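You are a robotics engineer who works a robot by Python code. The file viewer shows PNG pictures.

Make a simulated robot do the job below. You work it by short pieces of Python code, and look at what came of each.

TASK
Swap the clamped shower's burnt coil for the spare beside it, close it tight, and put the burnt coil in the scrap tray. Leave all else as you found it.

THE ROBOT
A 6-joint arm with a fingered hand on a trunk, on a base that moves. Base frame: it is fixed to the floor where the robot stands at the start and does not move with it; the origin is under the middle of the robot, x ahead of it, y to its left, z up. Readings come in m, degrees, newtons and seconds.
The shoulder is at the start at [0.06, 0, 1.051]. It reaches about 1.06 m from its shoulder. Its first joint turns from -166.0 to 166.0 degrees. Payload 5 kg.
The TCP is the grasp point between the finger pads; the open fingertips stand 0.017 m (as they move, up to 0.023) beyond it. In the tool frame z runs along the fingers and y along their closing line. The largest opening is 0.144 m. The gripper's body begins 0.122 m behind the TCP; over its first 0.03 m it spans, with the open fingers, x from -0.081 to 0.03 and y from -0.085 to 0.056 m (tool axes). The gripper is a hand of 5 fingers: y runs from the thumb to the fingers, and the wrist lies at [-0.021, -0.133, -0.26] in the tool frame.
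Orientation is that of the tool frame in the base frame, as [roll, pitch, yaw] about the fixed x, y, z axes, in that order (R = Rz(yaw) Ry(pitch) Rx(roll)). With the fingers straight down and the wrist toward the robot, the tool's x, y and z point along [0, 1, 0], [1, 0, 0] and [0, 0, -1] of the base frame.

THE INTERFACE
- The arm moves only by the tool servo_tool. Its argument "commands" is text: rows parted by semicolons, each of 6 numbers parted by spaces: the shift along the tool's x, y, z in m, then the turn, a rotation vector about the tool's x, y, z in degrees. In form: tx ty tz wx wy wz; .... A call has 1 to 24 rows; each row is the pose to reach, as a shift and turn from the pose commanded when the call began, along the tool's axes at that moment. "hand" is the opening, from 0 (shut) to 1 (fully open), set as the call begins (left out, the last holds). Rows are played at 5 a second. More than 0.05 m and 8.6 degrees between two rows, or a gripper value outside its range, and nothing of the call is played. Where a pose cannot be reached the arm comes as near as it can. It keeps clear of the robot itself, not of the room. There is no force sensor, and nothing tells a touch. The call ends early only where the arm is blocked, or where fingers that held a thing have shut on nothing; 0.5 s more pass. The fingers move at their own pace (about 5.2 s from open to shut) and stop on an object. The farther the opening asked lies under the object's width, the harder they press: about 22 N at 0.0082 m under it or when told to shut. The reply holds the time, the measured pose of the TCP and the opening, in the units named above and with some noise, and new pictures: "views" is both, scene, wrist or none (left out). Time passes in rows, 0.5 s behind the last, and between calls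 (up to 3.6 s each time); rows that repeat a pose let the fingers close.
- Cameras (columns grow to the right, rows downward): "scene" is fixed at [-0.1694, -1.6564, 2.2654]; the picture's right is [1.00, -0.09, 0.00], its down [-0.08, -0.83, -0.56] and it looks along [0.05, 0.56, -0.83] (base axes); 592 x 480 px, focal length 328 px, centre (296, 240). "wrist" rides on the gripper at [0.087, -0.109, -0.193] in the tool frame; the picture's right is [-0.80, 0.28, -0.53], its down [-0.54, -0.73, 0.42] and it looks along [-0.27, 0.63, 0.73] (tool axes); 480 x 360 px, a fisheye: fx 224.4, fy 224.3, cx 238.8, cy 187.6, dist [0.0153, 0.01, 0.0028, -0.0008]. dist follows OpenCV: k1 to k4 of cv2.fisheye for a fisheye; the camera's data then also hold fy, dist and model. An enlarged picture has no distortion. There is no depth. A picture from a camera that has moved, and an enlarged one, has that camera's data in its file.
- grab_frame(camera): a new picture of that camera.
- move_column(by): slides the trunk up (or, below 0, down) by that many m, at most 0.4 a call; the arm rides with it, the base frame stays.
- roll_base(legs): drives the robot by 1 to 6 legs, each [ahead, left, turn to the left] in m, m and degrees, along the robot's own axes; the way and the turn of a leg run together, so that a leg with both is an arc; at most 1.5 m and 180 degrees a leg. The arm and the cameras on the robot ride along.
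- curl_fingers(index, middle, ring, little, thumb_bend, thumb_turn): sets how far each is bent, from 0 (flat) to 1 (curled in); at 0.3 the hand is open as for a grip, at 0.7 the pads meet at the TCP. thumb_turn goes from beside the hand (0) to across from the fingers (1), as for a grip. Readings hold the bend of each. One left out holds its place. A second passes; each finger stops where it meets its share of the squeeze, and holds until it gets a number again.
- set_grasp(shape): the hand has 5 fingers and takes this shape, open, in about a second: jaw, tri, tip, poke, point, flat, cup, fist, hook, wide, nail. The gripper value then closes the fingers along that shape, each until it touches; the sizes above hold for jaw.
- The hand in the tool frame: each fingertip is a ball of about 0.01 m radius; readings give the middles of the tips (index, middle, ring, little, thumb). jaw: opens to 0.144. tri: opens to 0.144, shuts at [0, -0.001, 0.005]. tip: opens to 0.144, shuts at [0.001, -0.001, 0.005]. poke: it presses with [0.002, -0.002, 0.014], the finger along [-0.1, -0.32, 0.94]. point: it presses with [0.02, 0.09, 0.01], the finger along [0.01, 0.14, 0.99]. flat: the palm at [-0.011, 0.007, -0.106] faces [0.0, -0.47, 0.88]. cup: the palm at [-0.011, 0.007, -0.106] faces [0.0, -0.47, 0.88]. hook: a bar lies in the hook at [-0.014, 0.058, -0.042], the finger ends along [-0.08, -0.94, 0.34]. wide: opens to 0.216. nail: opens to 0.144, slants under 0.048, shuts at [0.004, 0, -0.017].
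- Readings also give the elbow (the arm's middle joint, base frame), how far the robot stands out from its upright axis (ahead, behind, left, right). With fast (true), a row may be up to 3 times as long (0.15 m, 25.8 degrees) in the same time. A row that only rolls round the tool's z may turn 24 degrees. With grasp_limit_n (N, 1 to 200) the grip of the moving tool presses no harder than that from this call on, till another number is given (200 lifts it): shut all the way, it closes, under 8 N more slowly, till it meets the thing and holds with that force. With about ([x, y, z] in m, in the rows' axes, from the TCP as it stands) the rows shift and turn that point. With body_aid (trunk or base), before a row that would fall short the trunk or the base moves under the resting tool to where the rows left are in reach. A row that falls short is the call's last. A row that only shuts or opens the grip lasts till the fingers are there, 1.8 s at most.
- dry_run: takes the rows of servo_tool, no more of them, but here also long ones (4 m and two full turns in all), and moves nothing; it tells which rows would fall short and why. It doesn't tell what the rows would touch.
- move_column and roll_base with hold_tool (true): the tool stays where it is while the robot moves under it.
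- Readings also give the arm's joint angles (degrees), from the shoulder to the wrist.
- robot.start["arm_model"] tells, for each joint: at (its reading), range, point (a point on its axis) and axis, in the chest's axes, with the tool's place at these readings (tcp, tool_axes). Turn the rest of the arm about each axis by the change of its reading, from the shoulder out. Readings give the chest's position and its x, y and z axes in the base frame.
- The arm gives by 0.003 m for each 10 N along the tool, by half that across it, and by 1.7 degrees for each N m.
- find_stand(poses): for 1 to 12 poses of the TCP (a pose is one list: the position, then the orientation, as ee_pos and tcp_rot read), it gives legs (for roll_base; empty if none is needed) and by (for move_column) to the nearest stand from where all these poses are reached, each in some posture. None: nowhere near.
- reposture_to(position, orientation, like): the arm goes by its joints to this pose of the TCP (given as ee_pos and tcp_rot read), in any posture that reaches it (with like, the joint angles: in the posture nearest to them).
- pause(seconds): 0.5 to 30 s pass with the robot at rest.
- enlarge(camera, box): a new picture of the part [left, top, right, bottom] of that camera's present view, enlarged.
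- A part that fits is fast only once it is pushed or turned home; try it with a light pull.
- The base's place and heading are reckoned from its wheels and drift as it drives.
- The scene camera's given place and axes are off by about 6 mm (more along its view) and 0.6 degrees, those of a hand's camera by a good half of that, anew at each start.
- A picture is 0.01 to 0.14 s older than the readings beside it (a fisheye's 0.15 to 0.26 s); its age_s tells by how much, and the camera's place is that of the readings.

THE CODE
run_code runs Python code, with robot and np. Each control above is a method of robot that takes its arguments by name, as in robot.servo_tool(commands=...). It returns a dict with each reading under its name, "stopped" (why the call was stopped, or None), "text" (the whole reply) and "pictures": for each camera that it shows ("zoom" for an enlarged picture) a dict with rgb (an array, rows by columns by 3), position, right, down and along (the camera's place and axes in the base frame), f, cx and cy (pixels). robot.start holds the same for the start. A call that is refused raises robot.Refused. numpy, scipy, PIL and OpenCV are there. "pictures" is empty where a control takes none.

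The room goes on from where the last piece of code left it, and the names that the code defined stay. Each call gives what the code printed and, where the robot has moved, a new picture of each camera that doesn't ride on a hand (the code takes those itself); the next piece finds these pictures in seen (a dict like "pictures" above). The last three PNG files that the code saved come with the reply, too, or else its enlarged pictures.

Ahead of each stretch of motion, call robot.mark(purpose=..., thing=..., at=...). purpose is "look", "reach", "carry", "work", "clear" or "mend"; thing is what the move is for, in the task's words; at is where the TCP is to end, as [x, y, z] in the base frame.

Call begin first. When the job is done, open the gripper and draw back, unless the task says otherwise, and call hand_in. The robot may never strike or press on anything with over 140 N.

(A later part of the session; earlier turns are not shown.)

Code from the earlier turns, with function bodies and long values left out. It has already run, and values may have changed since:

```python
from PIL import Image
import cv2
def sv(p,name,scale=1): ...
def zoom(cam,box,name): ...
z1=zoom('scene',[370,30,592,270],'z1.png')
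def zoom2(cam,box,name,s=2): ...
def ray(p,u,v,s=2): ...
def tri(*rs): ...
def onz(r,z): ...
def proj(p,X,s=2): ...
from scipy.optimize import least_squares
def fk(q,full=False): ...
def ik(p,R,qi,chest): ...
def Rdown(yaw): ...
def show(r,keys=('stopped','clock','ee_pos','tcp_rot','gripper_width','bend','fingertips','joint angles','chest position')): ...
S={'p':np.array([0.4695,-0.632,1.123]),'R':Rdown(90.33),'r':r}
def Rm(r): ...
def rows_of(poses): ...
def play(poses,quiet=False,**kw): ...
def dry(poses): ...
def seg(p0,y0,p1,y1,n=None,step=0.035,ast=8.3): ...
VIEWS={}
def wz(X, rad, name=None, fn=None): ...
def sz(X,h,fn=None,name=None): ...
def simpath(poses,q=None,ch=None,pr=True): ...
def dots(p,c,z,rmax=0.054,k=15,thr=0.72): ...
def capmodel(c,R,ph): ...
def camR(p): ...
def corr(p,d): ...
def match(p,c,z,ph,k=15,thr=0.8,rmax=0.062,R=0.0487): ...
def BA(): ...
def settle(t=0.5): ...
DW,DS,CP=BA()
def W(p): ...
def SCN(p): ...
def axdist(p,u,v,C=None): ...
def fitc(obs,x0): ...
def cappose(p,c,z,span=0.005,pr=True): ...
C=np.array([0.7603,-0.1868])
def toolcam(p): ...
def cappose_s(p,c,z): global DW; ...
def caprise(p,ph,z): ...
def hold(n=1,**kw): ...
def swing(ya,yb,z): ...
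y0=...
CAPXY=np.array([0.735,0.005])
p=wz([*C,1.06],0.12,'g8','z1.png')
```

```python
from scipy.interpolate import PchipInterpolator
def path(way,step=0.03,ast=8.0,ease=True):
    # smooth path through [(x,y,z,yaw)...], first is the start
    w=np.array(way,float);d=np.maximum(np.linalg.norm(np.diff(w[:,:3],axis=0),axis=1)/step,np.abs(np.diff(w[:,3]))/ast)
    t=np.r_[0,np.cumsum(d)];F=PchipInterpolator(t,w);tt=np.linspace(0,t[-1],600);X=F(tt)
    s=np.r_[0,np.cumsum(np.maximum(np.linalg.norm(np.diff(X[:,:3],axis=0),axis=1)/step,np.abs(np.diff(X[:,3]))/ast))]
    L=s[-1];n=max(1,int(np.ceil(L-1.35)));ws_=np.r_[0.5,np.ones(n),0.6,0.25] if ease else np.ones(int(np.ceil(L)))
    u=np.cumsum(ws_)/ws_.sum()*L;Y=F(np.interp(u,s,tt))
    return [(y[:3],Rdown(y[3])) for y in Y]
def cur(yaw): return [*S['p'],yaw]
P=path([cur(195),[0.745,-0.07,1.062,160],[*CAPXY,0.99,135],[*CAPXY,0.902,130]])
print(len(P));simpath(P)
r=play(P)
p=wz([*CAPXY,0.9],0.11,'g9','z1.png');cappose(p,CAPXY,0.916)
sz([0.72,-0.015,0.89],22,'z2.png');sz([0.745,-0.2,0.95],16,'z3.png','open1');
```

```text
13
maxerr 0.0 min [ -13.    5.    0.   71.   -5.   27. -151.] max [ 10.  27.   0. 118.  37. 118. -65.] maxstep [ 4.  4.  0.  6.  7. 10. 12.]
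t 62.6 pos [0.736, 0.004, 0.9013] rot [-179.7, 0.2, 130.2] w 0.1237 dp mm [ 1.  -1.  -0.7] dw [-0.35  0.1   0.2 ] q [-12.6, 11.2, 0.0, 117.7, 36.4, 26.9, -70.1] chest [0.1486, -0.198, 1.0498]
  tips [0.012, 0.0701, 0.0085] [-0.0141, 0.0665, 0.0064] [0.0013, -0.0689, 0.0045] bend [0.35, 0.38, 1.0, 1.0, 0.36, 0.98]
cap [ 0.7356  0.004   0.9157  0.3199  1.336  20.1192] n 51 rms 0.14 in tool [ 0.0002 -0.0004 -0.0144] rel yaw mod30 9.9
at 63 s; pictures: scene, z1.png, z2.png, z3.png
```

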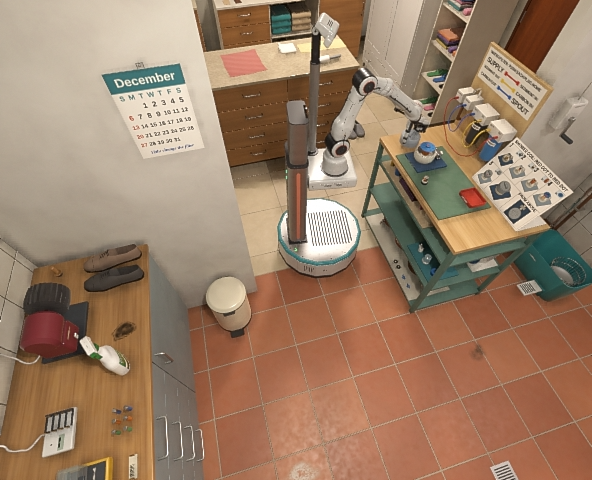

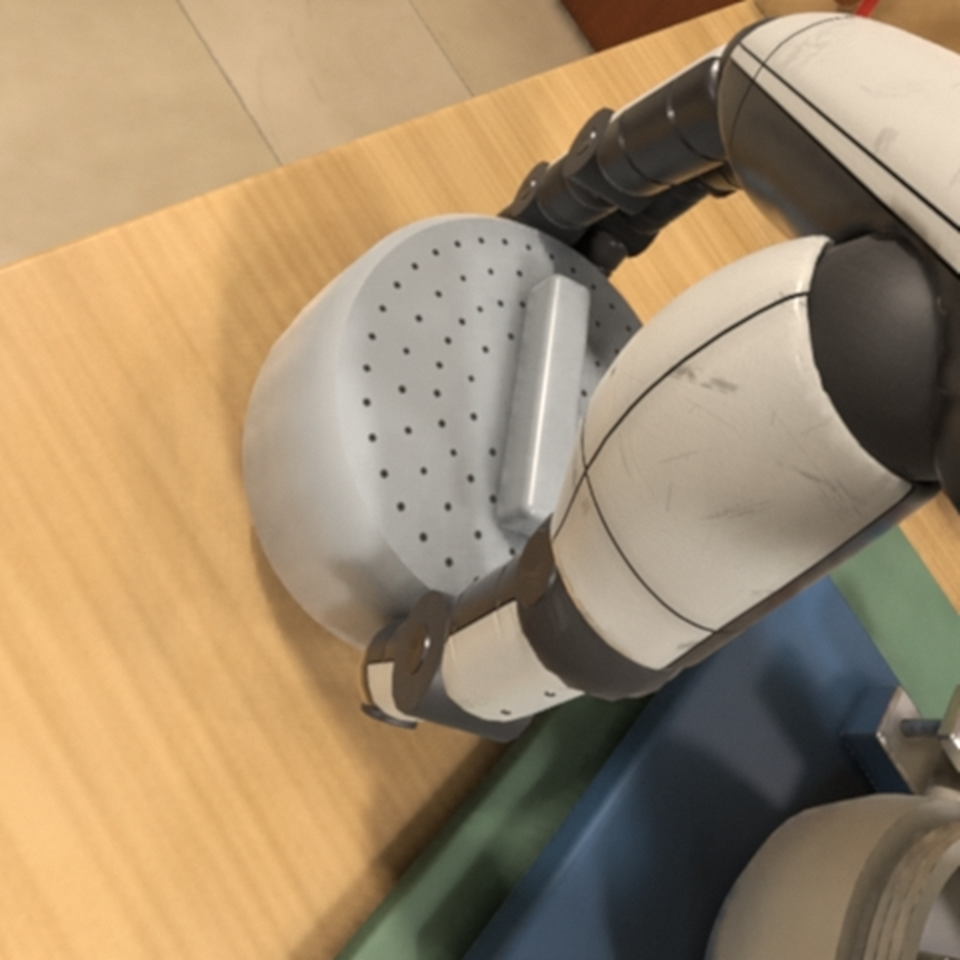

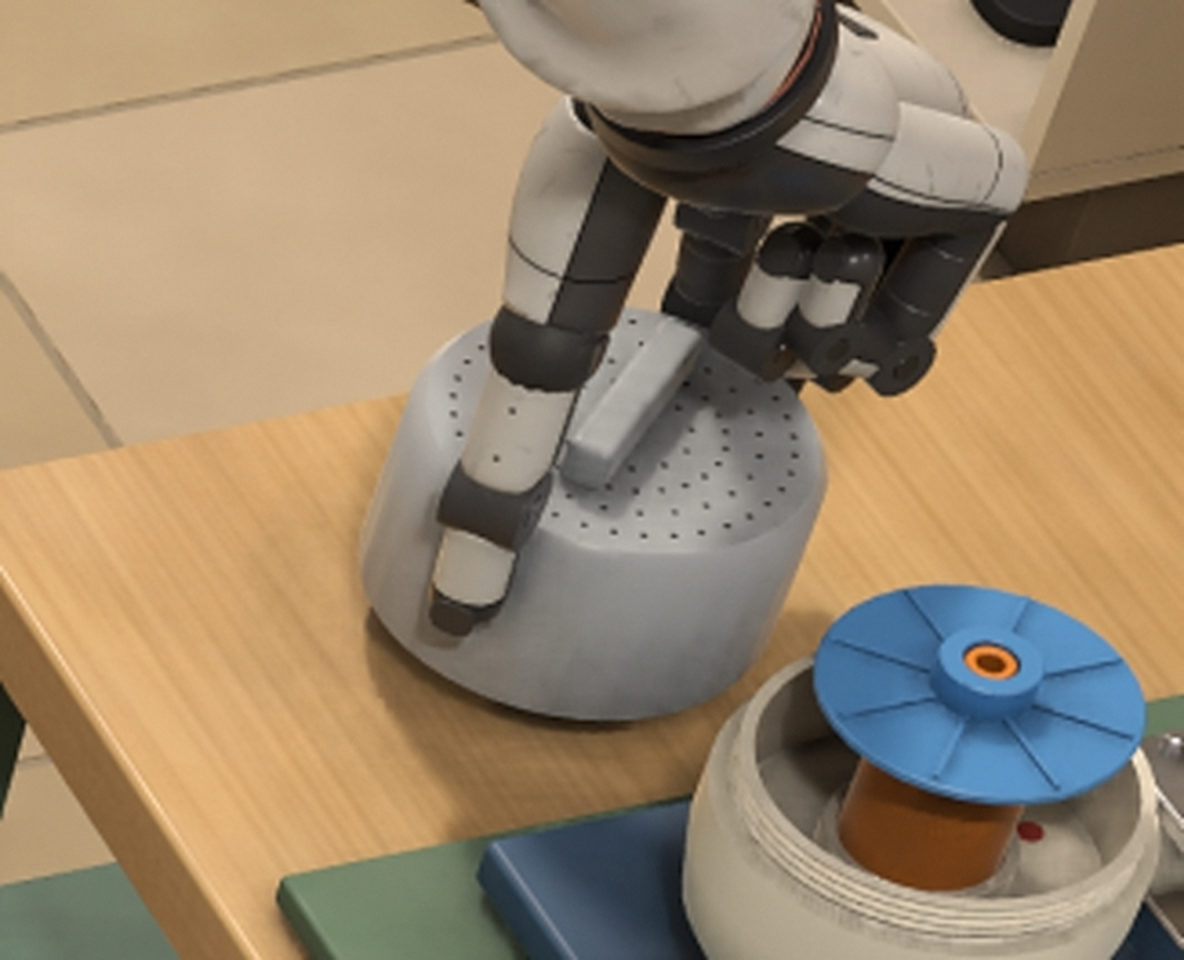

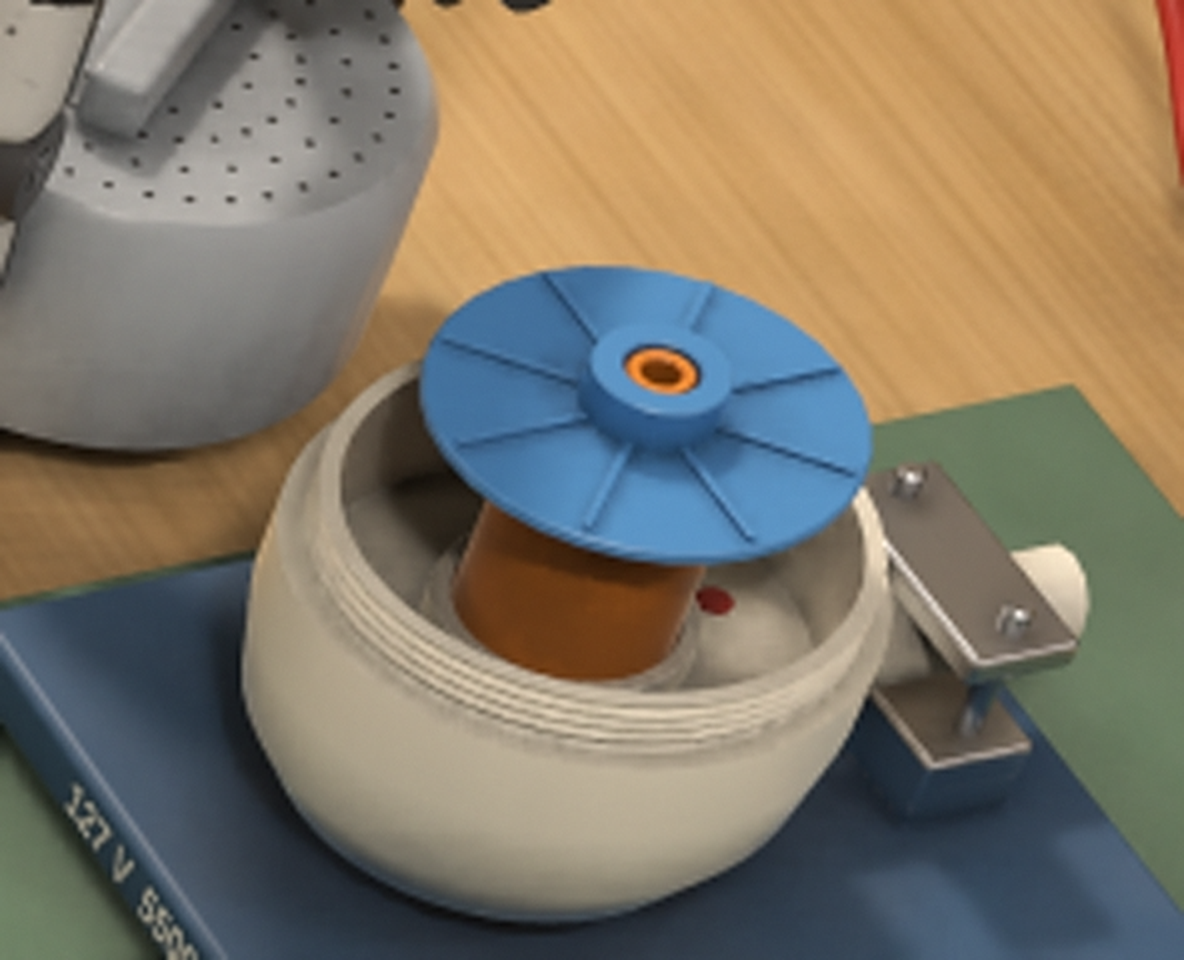

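```python
r=play([([*CAPXY,z],Rdown(130)) for z in (0.897,0.893,0.890)])
p=wz([*CAPXY,0.9],0.09,'g9','z1.png');cappose(p,CAPXY,0.906)
o1=SCN(VIEWS['open1'])
print('hub top',axdist(o1,661,371))
def circ_on_axis(p,pts,z0,r0,C=None):
    C=CP[:2] if C is None else C
    s=least_squares(lambda x:[np.hypot(*(onz(ray(p,*a),x[0])[:2]-C))-x[1] for a in pts],[z0,r0]);return s.x,np.abs(s.fun).max().round(4)
print('hub',circ_on_axis(o1,[(590,357),(640,322),(730,380),(690,418),(620,401)],0.98,0.013))
print('hole',circ_on_axis(o1,[(622,365),(652,344),(700,375),(672,396)],0.98,0.007))
print('stub',circ_on_axis(o1,[(627,366),(653,348),(696,376),(671,393)],0.98,0.007))
print('disc',circ_on_axis(o1,[(421,370),(480,297),(600,266),(750,298),(872,440),(830,528),(700,559),(560,528),(460,455)],0.97,0.04))
print('sleeve bot',circ_on_axis(o1,[(455,600),(490,648),(580,679),(655,662),(680,630)],0.92,0.02))
print('rim in',circ_on_axis(o1,[(341,490),(385,580),(500,657),(690,691),(830,640),(866,540)],0.94,0.05))
print('dot',[onz(ray(o1,714,600),z)-[*CP[:2],0] for z in (0.91,0.915,0.92)])
sz([0.72,-0.015,0.89],18,'z2.png');
```

```text
t 63.4 pos [0.7357, 0.0033, 0.8889] rot [-179.7, 0.2, 130.2] w 0.1251 dp mm [ 0.7 -1.7 -1.1] dw [-0.35  0.1   0.2 ] q [-12.6, 12.3, 0.0, 118.2, 39.3, 25.6, -72.6] chest [0.1487, -0.1979, 1.0498]
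  tips [0.0125, 0.0709, 0.0083] [-0.0131, 0.0681, 0.0061] [0.0013, -0.0689, 0.0045] bend [0.35, 0.38, 1.0, 1.0, 0.36, 0.98]
cap [ 0.7358  0.0047  0.9025  0.0283  0.8701 20.0932] n 52 rms 0.13 in tool [ 0.0009  0.0009 -0.0136] rel yaw mod30 9.9
hub top [0.0002 0.9834]
hub (array([0.9837, 0.014 ]), np.float64(0.001))
hole (array([0.9837, 0.0077]), np.float64(0.0004))
stub (array([0.9836, 0.0067]), np.float64(0.0002))
disc (array([0.974 , 0.0437]), np.float64(0.0016))
sleeve bot (array([0.9244, 0.0226]), np.float64(0.0002))
rim in (array([0.9472, 0.052 ]), np.float64(0.0005))
dot [array([0.0404, 0.0139, 0.91  ]), array([0.0368, 0.0084, 0.915 ]), array([0.0333, 0.003 , 0.92  ])]
at 63 s; pictures: scene, z1.png, z2.png
```

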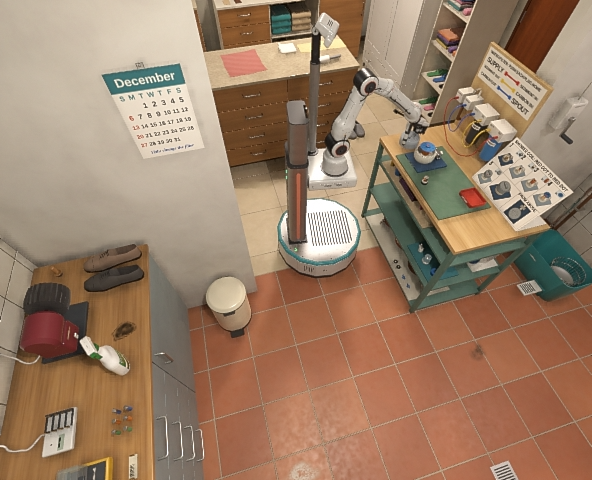

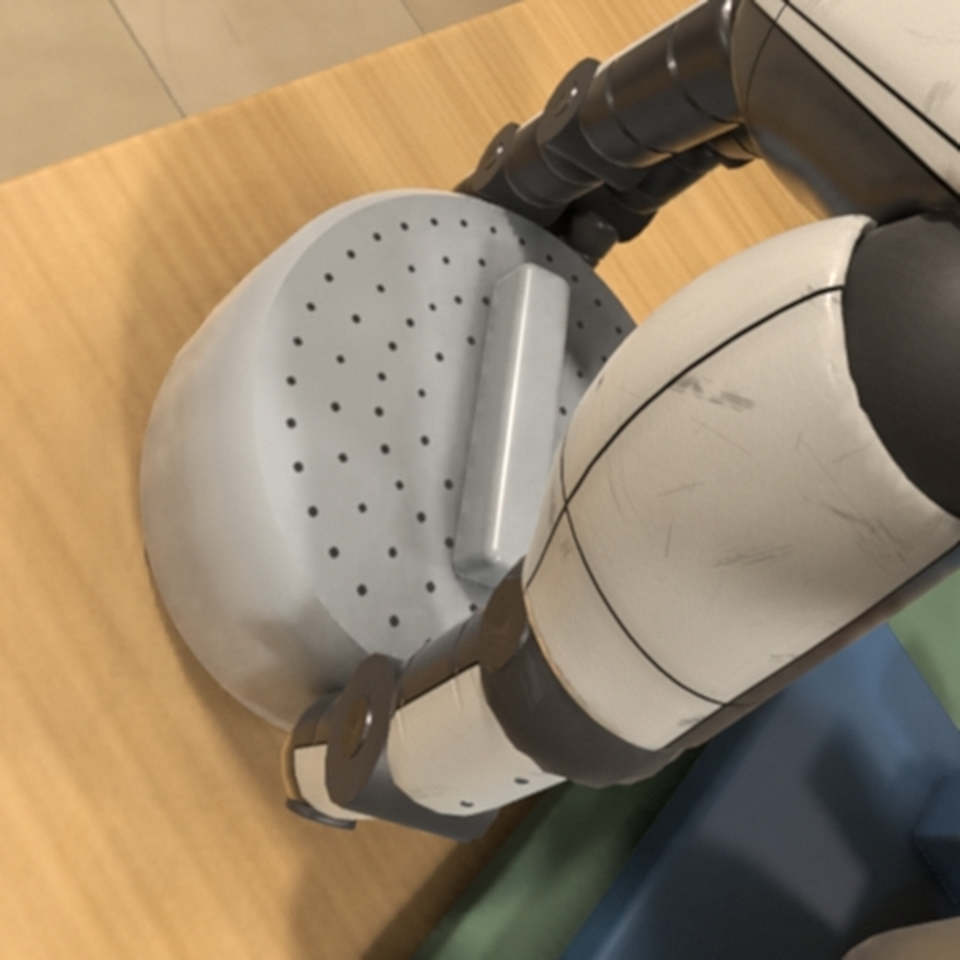

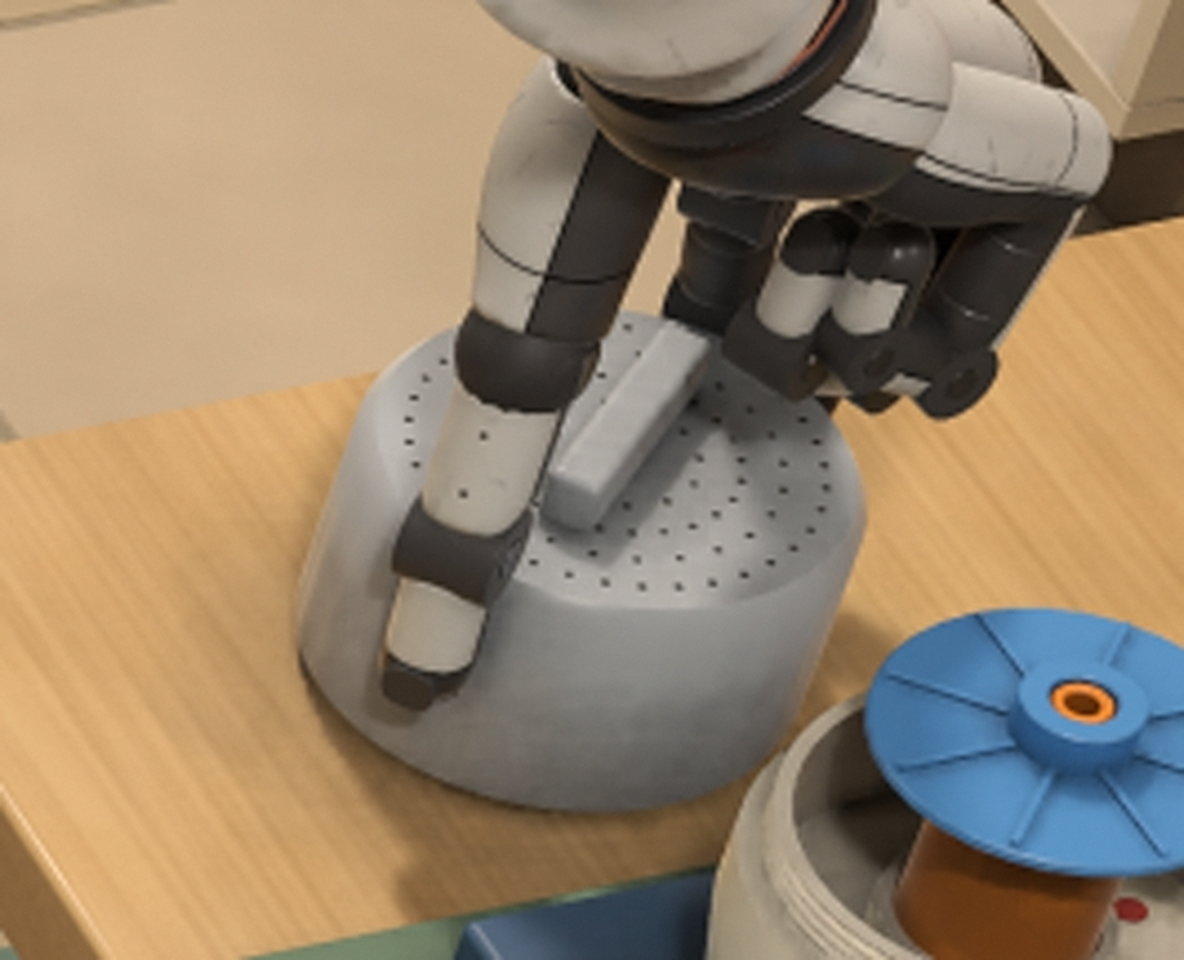

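```python
r=play([([*CAPXY,0.888],Rdown(130))])
robot.mark(purpose='clear',thing='shower cap',at=[CAPXY[0],CAPXY[1],0.97])
r=hold(1,hand=1.0)
p=wz([*CAPXY,0.9],0.09,'g10');CAPREST=cappose(p,CAPXY,0.902)[0]
r=play([([*CAPXY,z],Rdown(130)) for z in (0.9,0.93,0.97)])
robot.mark(purpose='reach',thing='blue disc',at=[C[0],C[1],0.991])
r=play(path([cur(130),[0.745,-0.06,1.03,120],[*C,1.02,105]]),hand=0.36)
settle(1.0)
p=wz([*C,0.985],0.06,'d1','z1.png');sz([0.745,-0.2,0.99],18,'z2.png','sd1');print(S['r']['fingertips'])
```

```text
t 63.9 pos [0.7363, 0.0038, 0.8869] rot [-179.7, 0.3, 130.1] w 0.1251 dp mm [ 1.3 -1.2 -1.1] dw [-0.42  0.04  0.1 ] q [-12.6, 12.5, 0.0, 118.3, 40.1, 25.3, -73.2] chest [0.1487, -0.1979, 1.0498]
  tips [0.0125, 0.0709, 0.0083] [-0.0131, 0.0681, 0.0061] [0.0013, -0.0689, 0.0045] bend [0.35, 0.38, 1.0, 1.0, 0.36, 0.98]
t 65.6 pos [0.7362, 0.0038, 0.8873] rot [-179.7, 0.3, 130.2] w 0.1376 dp mm [ 1.2 -1.2 -0.7] dw [-0.42  0.04  0.2 ] q [-12.6, 12.4, 0.0, 118.3, 40.0, 25.4, -73.2] chest [0.1487, -0.198, 1.0498]
  tips [0.0127, 0.0808, 0.0046] [-0.0116, 0.0814, 0.0059] [0.0, -0.0841, 0.0034] bend [0.3, 0.3, 0.95, 0.97, 0.33, 0.97]
cap [ 0.7361  0.0038  0.8964  0.1101  0.0205 19.789 ] n 52 rms 0.14 in tool [-0.     -0.0001 -0.0091] rel yaw mod30 9.6
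t 67.3 pos [0.7353, 0.0038, 0.9676] rot [-179.8, 0.2, 130.0] w 0.1376 dp mm [ 0.3 -1.2 -2.4] dw [-0.28  0.02 -0.  ] q [-12.5, 5.6, 0.0, 114.2, 23.3, 35.5, -60.3] chest [0.1485, -0.198, 1.0497]
  tips [0.0127, 0.0808, 0.0046] [-0.0116, 0.0814, 0.0059] [0.0, -0.0841, 0.0034] bend [0.3, 0.3, 0.95, 0.96, 0.33, 0.97]
t 69.7 pos [0.7604, -0.1863, 1.0199] rot [-179.6, -0.1, 104.9] w 0.0515 dp mm [ 0.1  0.5 -0.1] dw [-0.01  0.41 -0.1 ] q [6.2, 0.1, 0.0, 112.8, 11.9, 39.9, -45.7] chest [0.1485, -0.1984, 1.0498]
  tips [0.0124, 0.0361, 0.0055] [-0.013, 0.0358, 0.0067] [0.0001, -0.0365, 0.0045] bend [0.55, 0.56, 0.95, 0.96, 0.56, 1.0]
settled [0.7604, -0.1862, 1.0202] [-179.6, 0.2, 105.0] w 0.0515 dp [0.1 0.6 0.2] dw [-0.3   0.33 -0.  ]
[[0.0124, 0.0361, 0.0055], [-0.013, 0.0358, 0.0067], [-0.0352, -0.01, -0.0794], [-0.0514, -0.0124, -0.0883], [0.0001, -0.0365, 0.0045]]
at 71 s; pictures: scene, z1.png, z2.png
```

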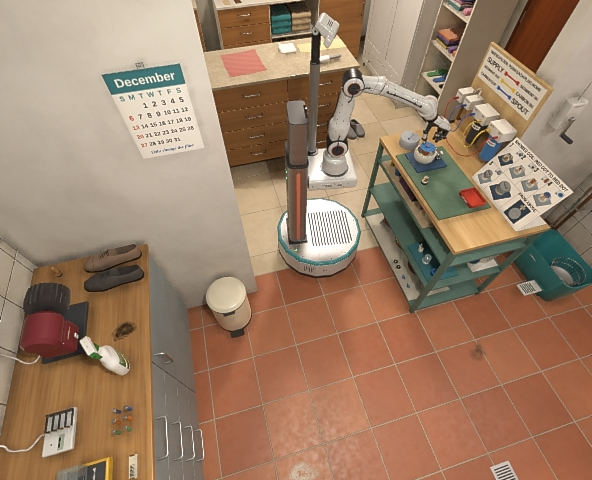

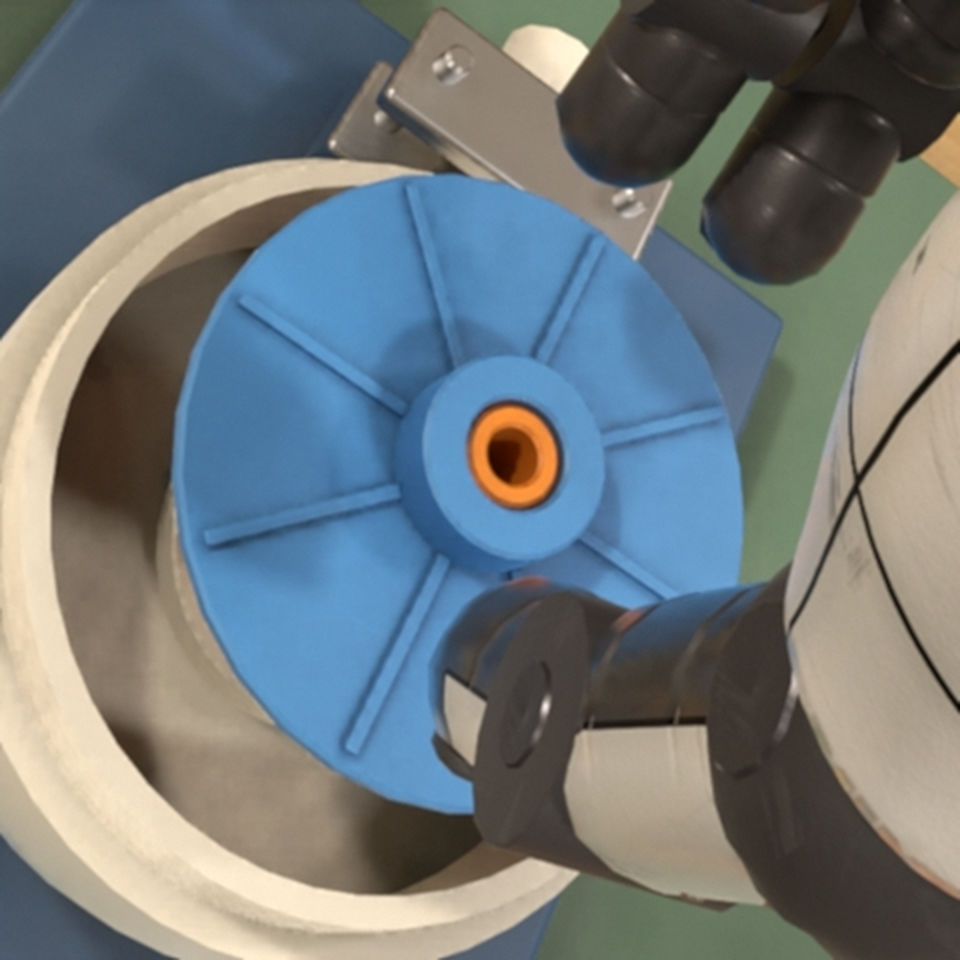

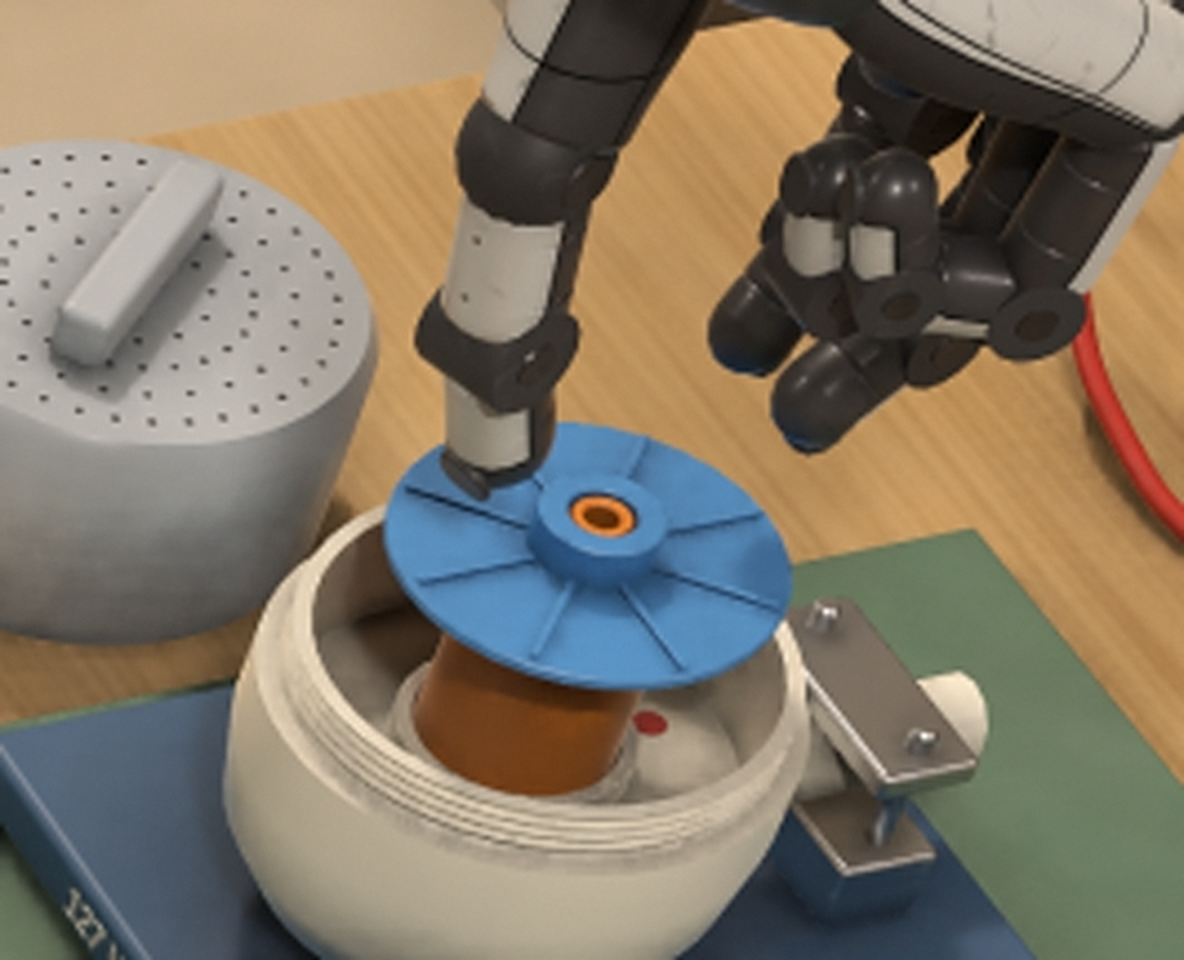

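```python
d1=W(VIEWS['d1']);sd1=SCN(VIEWS['sd1'])
print('hub',tri(ray(d1,515,456),ray(o1,661,371)),onz(ray(d1,515,456),0.9836))
Cw=onz(ray(d1,515,456),0.9836)[:2]
print('hubtop',circ_on_axis(d1,[(423,440),(500,356),(604,460),(530,559),(450,517)],0.98,0.014,Cw))
print('hubbot',circ_on_axis(d1,[(398,460),(408,510),(440,553),(490,574)],0.975,0.014,Cw), circ_on_axis(o1,[(580,398),(600,432),(655,454),(705,443)],0.975,0.014))
print('disc top edge',circ_on_axis(d1,[(184,460),(250,255),(430,175),(620,245),(742,520),(400,795),(260,690)],0.975,0.044,Cw))
print('rim in',circ_on_axis(d1,[(51,520),(90,350),(220,208),(110,730),(250,862),(370,894)],0.947,0.052,Cw))
print('ribs',tri(ray(d1,208,537),ray(o1,545,273)),tri(ray(d1,352,750),ray(o1,442,338)),tri(ray(d1,722,413),ray(o1,857,472)))
# fingertips as drawn vs readings
def overlay(p,q,fn,pts,rad=None):
    im=cv2.resize(p['rgb'],None,fx=2,fy=2,interpolation=cv2.INTER_CUBIC)
    for X in pts:
        for u,v in proj(q,X): cv2.circle(im,(int(round(u)),int(round(v))),1,(255,255,0),-1)
    Image.fromarray(im).save(fn)
def ball(q,X,r):
    d=X-q['position'];d/=np.linalg.norm(d);a=np.cross(d,[0,0,1]);a/=np.linalg.norm(a);b=np.cross(d,a);t=np.linspace(0,2*np.pi,40)[:,None]
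    return X+r*(np.cos(t)*a+np.sin(t)*b)
def ring(c,z,r,n=60):
    t=np.linspace(0,2*np.pi,n,endpoint=False);return np.c_[c[0]+r*np.cos(t),c[1]+r*np.sin(t),np.full(n,z)]
t,R=toolcam(VIEWS['d1']);print(t)
tips=[t+R@np.array(S['r']['fingertips'][i]) for i in (0,1,4)]
overlay(VIEWS['d1'],d1,'z1.png',[ball(d1,X,0.01) for X in tips]);overlay(VIEWS['sd1'],sd1,'z2.png',[ball(sd1,X,0.01) for X in tips])
```

```text
hub (array([ 0.7586, -0.1876,  0.9835]), [0.0003, 0.0003]) [ 0.7582 -0.1875  0.9836]
hubtop (array([0.9841, 0.0137]), np.float64(0.0003))
hubbot (array([0.9769, 0.0143]), np.float64(0.0001)) (array([0.9741, 0.0133]), np.float64(0.0005))
disc top edge (array([0.9747, 0.0435]), np.float64(0.0008))
rim in (array([0.9501, 0.0525]), np.float64(0.0007))
ribs (array([ 0.73  , -0.1646,  0.9885]), [0.0102, 0.0102]) (array([ 0.7096, -0.1891,  0.997 ]), [0.0, 0.0]) (array([ 0.7931, -0.2118,  0.9753]), [0.0004, 0.0004])
[ 0.7575 -0.1865  1.021 ]
at 71 s; pictures: z1.png, z2.png
```

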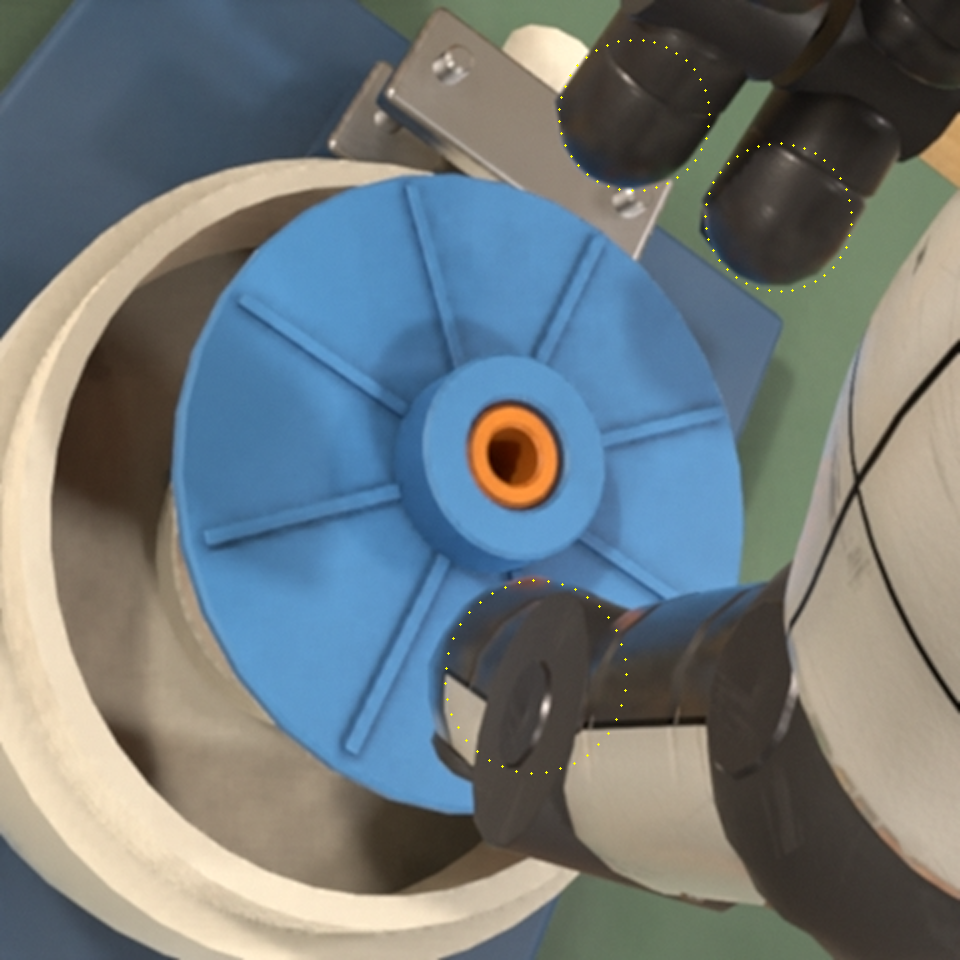

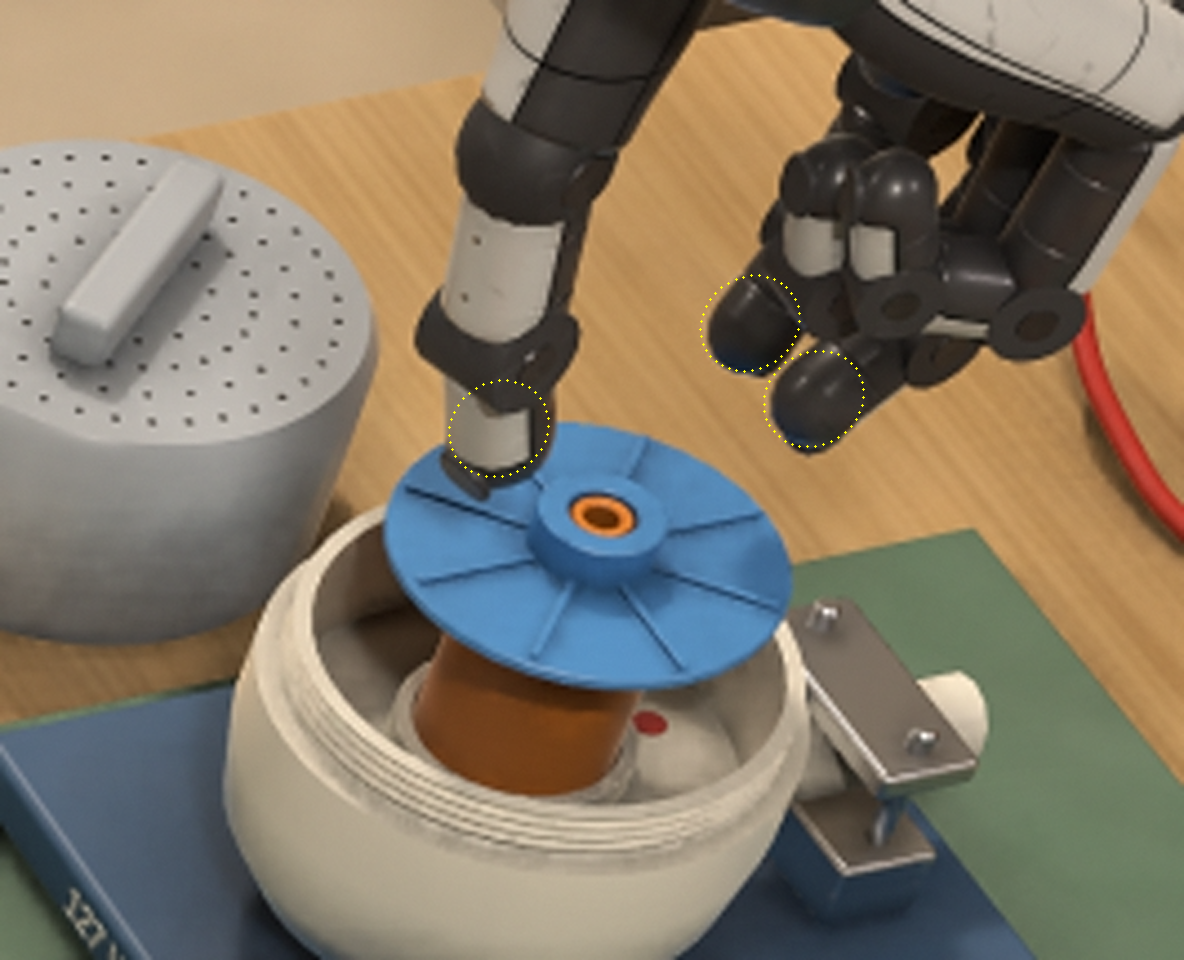

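```python
G=np.array([0.7599,-0.1876])
r=play([([*G,z],Rdown(105)) for z in (1.01,1.0,0.995,0.9915)],hand=0.29)
r=hold(1,hand=0.0,grasp_limit_n=8)
settle(0.5);print(S['r']['fingertips'])
p=wz([*C,0.98],0.06,'d2','z1.png');sz([0.745,-0.2,0.99],18,'z2.png','sd2');print(toolcam(p)[0])
```

```text
t 72.0 pos [0.7595, -0.1881, 0.9928] rot [-179.6, 0.2, 105.0] w 0.0435 dp mm [-0.4 -0.5  1.3] dw [-0.3   0.33 -0.  ] q [6.2, 1.3, 0.0, 115.4, 15.3, 35.6, -47.5] chest [0.1485, -0.1984, 1.0498]
  tips [0.012, 0.0305, 0.0061] [-0.0133, 0.0312, 0.0052] [-0.0007, -0.032, 0.0037] bend [0.58, 0.58, 0.95, 0.96, 0.58, 1.0]
t 73.9 pos [0.7599, -0.1882, 0.9931] rot [-179.8, 0.1, 105.0] w 0.0192 dp mm [ 0.  -0.6  1.6] dw [-0.15  0.17 -0.  ] q [6.2, 1.3, 0.0, 115.4, 15.3, 35.6, -47.4] chest [0.1485, -0.1984, 1.0498]
  tips [0.0126, 0.0182, 0.0054] [-0.0121, 0.0183, 0.0049] [0.0, -0.0203, 0.0038] bend [0.66, 0.66, 0.98, 0.99, 0.64, 1.0]
settled [0.76, -0.1881, 0.9933] [-179.8, 0.1, 105.0] w 0.0187 dp [ 0.1 -0.5  1.8] dw [-0.15  0.17 -0.  ]
[[0.0126, 0.0182, 0.0054], [-0.012, 0.0195, 0.0061], [-0.0351, -0.0096, -0.0884], [-0.0522, -0.0085, -0.096], [0.0, -0.0203, 0.0038]]
[ 0.7579 -0.1886  0.9937]
at 74 s; pictures: scene, z1.png, z2.png
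```

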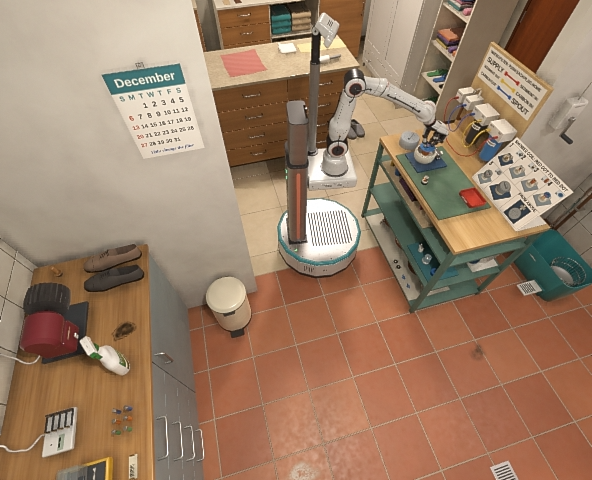

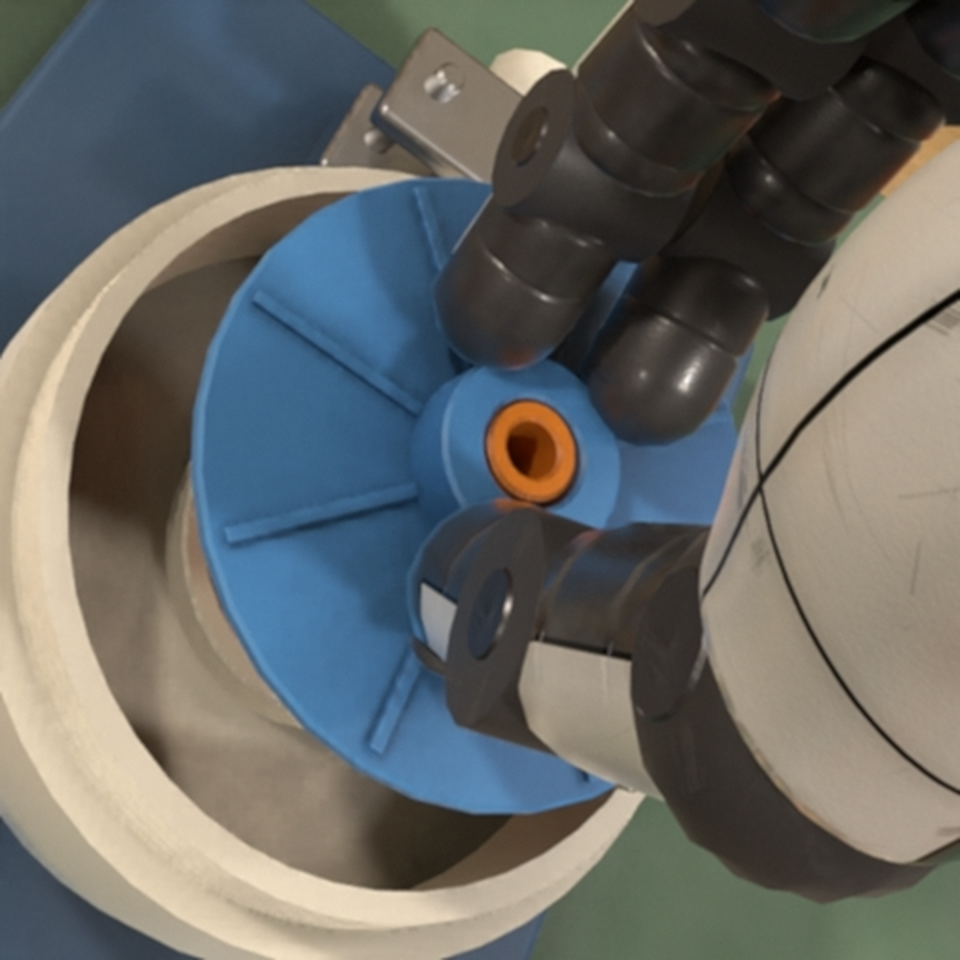

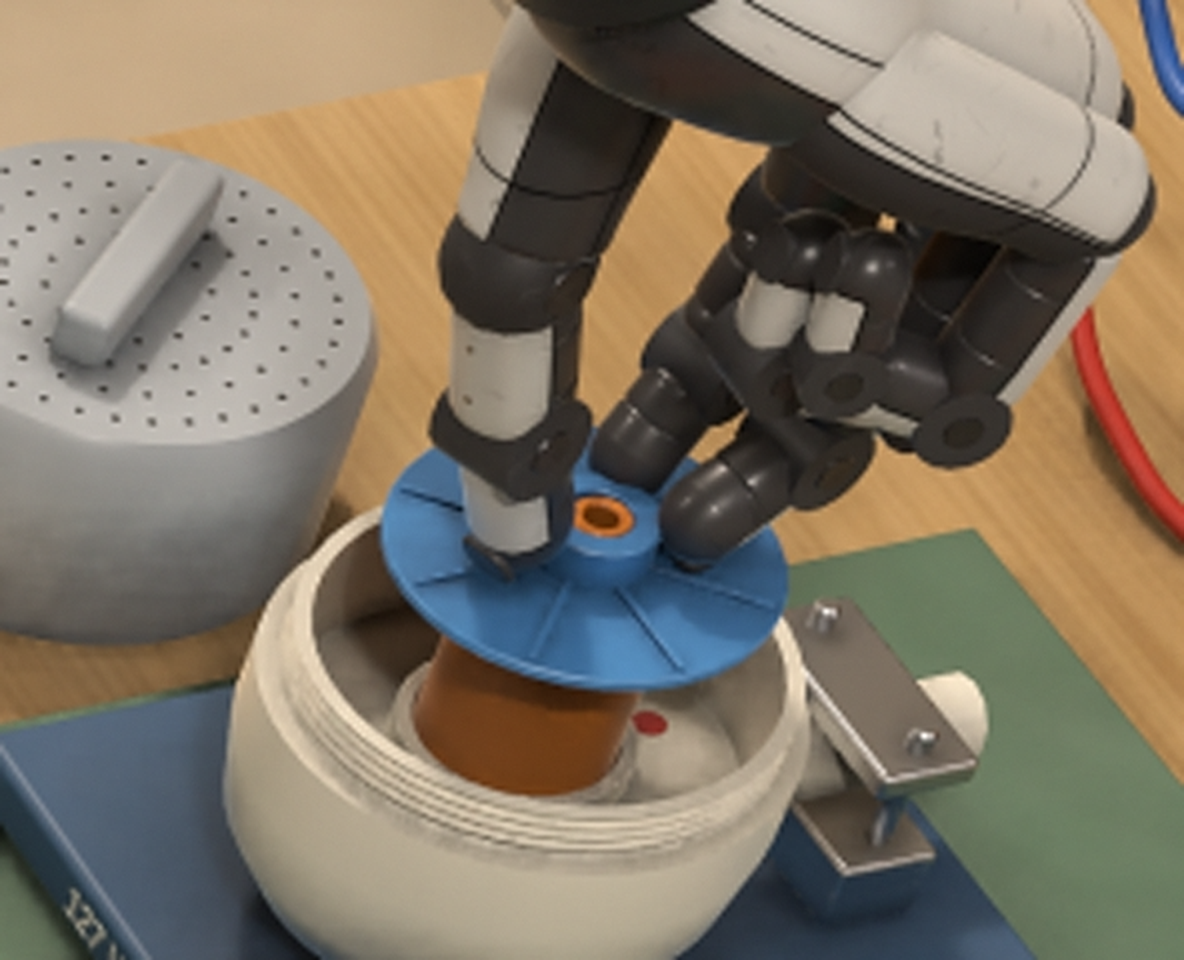

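```python
robot.mark(purpose='mend',thing='blue disc',at=[G[0],G[1],0.9775])
r=play([([*G,0.996],Rdown(105))]*3,hand=0.76)
while S['r']['gripper_width']<0.1 and S['r']['clock']<82: settle(0.7)
print(S['r']['fingertips'])
if S['r']['gripper_width']>=0.1:
    robot.mark(purpose='reach',thing='blue disc',at=[G[0],G[1],0.9775])
    G=np.array([0.7603,-0.1868])
    r=play([([*G,z],Rdown(105)) for z in (0.988,0.981,0.9775)])
    p=wz([*C,0.98],0.075,'d3','z1.png');sz([0.745,-0.2,0.99],18,'z2.png','sd3');print(toolcam(p)[0])
```

```text
t 75.4 pos [0.7583, -0.1896, 0.9959] rot [-179.6, 0.0, 105.0] w 0.0363 dp mm [-1.6 -2.  -0.1] dw [-0.1   0.39 -0.  ] q [6.3, 1.2, 0.0, 115.0, 14.9, 36.3, -47.4] chest [0.1485, -0.1984, 1.0498]
  tips [0.0132, 0.0292, 0.006] [-0.0121, 0.0289, 0.0067] [0.0001, -0.031, 0.0045] bend [0.59, 0.59, 0.98, 0.99, 0.59, 1.0]
settled [0.7585, -0.1896, 0.996] [-179.6, 0.1, 105.0] w 0.1112 dp [-1.4 -2.   0. ] dw [-0.2   0.36 -0.  ]
[[0.0129, 0.0642, 0.0057], [-0.0118, 0.0645, 0.0068], [-0.0346, -0.0105, -0.0791], [-0.0512, -0.0121, -0.0881], [0.001, -0.0676, 0.0044]]
t 77.1 pos [0.7605, -0.1881, 0.9774] rot [-179.6, 0.0, 104.9] w 0.1112 dp mm [ 0.2 -1.3 -0.1] dw [-0.1   0.39 -0.1 ] q [6.2, 2.4, 0.0, 116.4, 17.4, 33.5, -48.6] chest [0.1485, -0.1984, 1.0498]
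  tips [0.0129, 0.0642, 0.0057] [-0.0118, 0.0645, 0.0068] [-0.0003, -0.0665, 0.0032] bend [0.4, 0.39, 0.95, 0.96, 0.39, 0.99]
[ 0.759  -0.1884  0.9779]
at 77 s; pictures: scene, z1.png, z2.png
```

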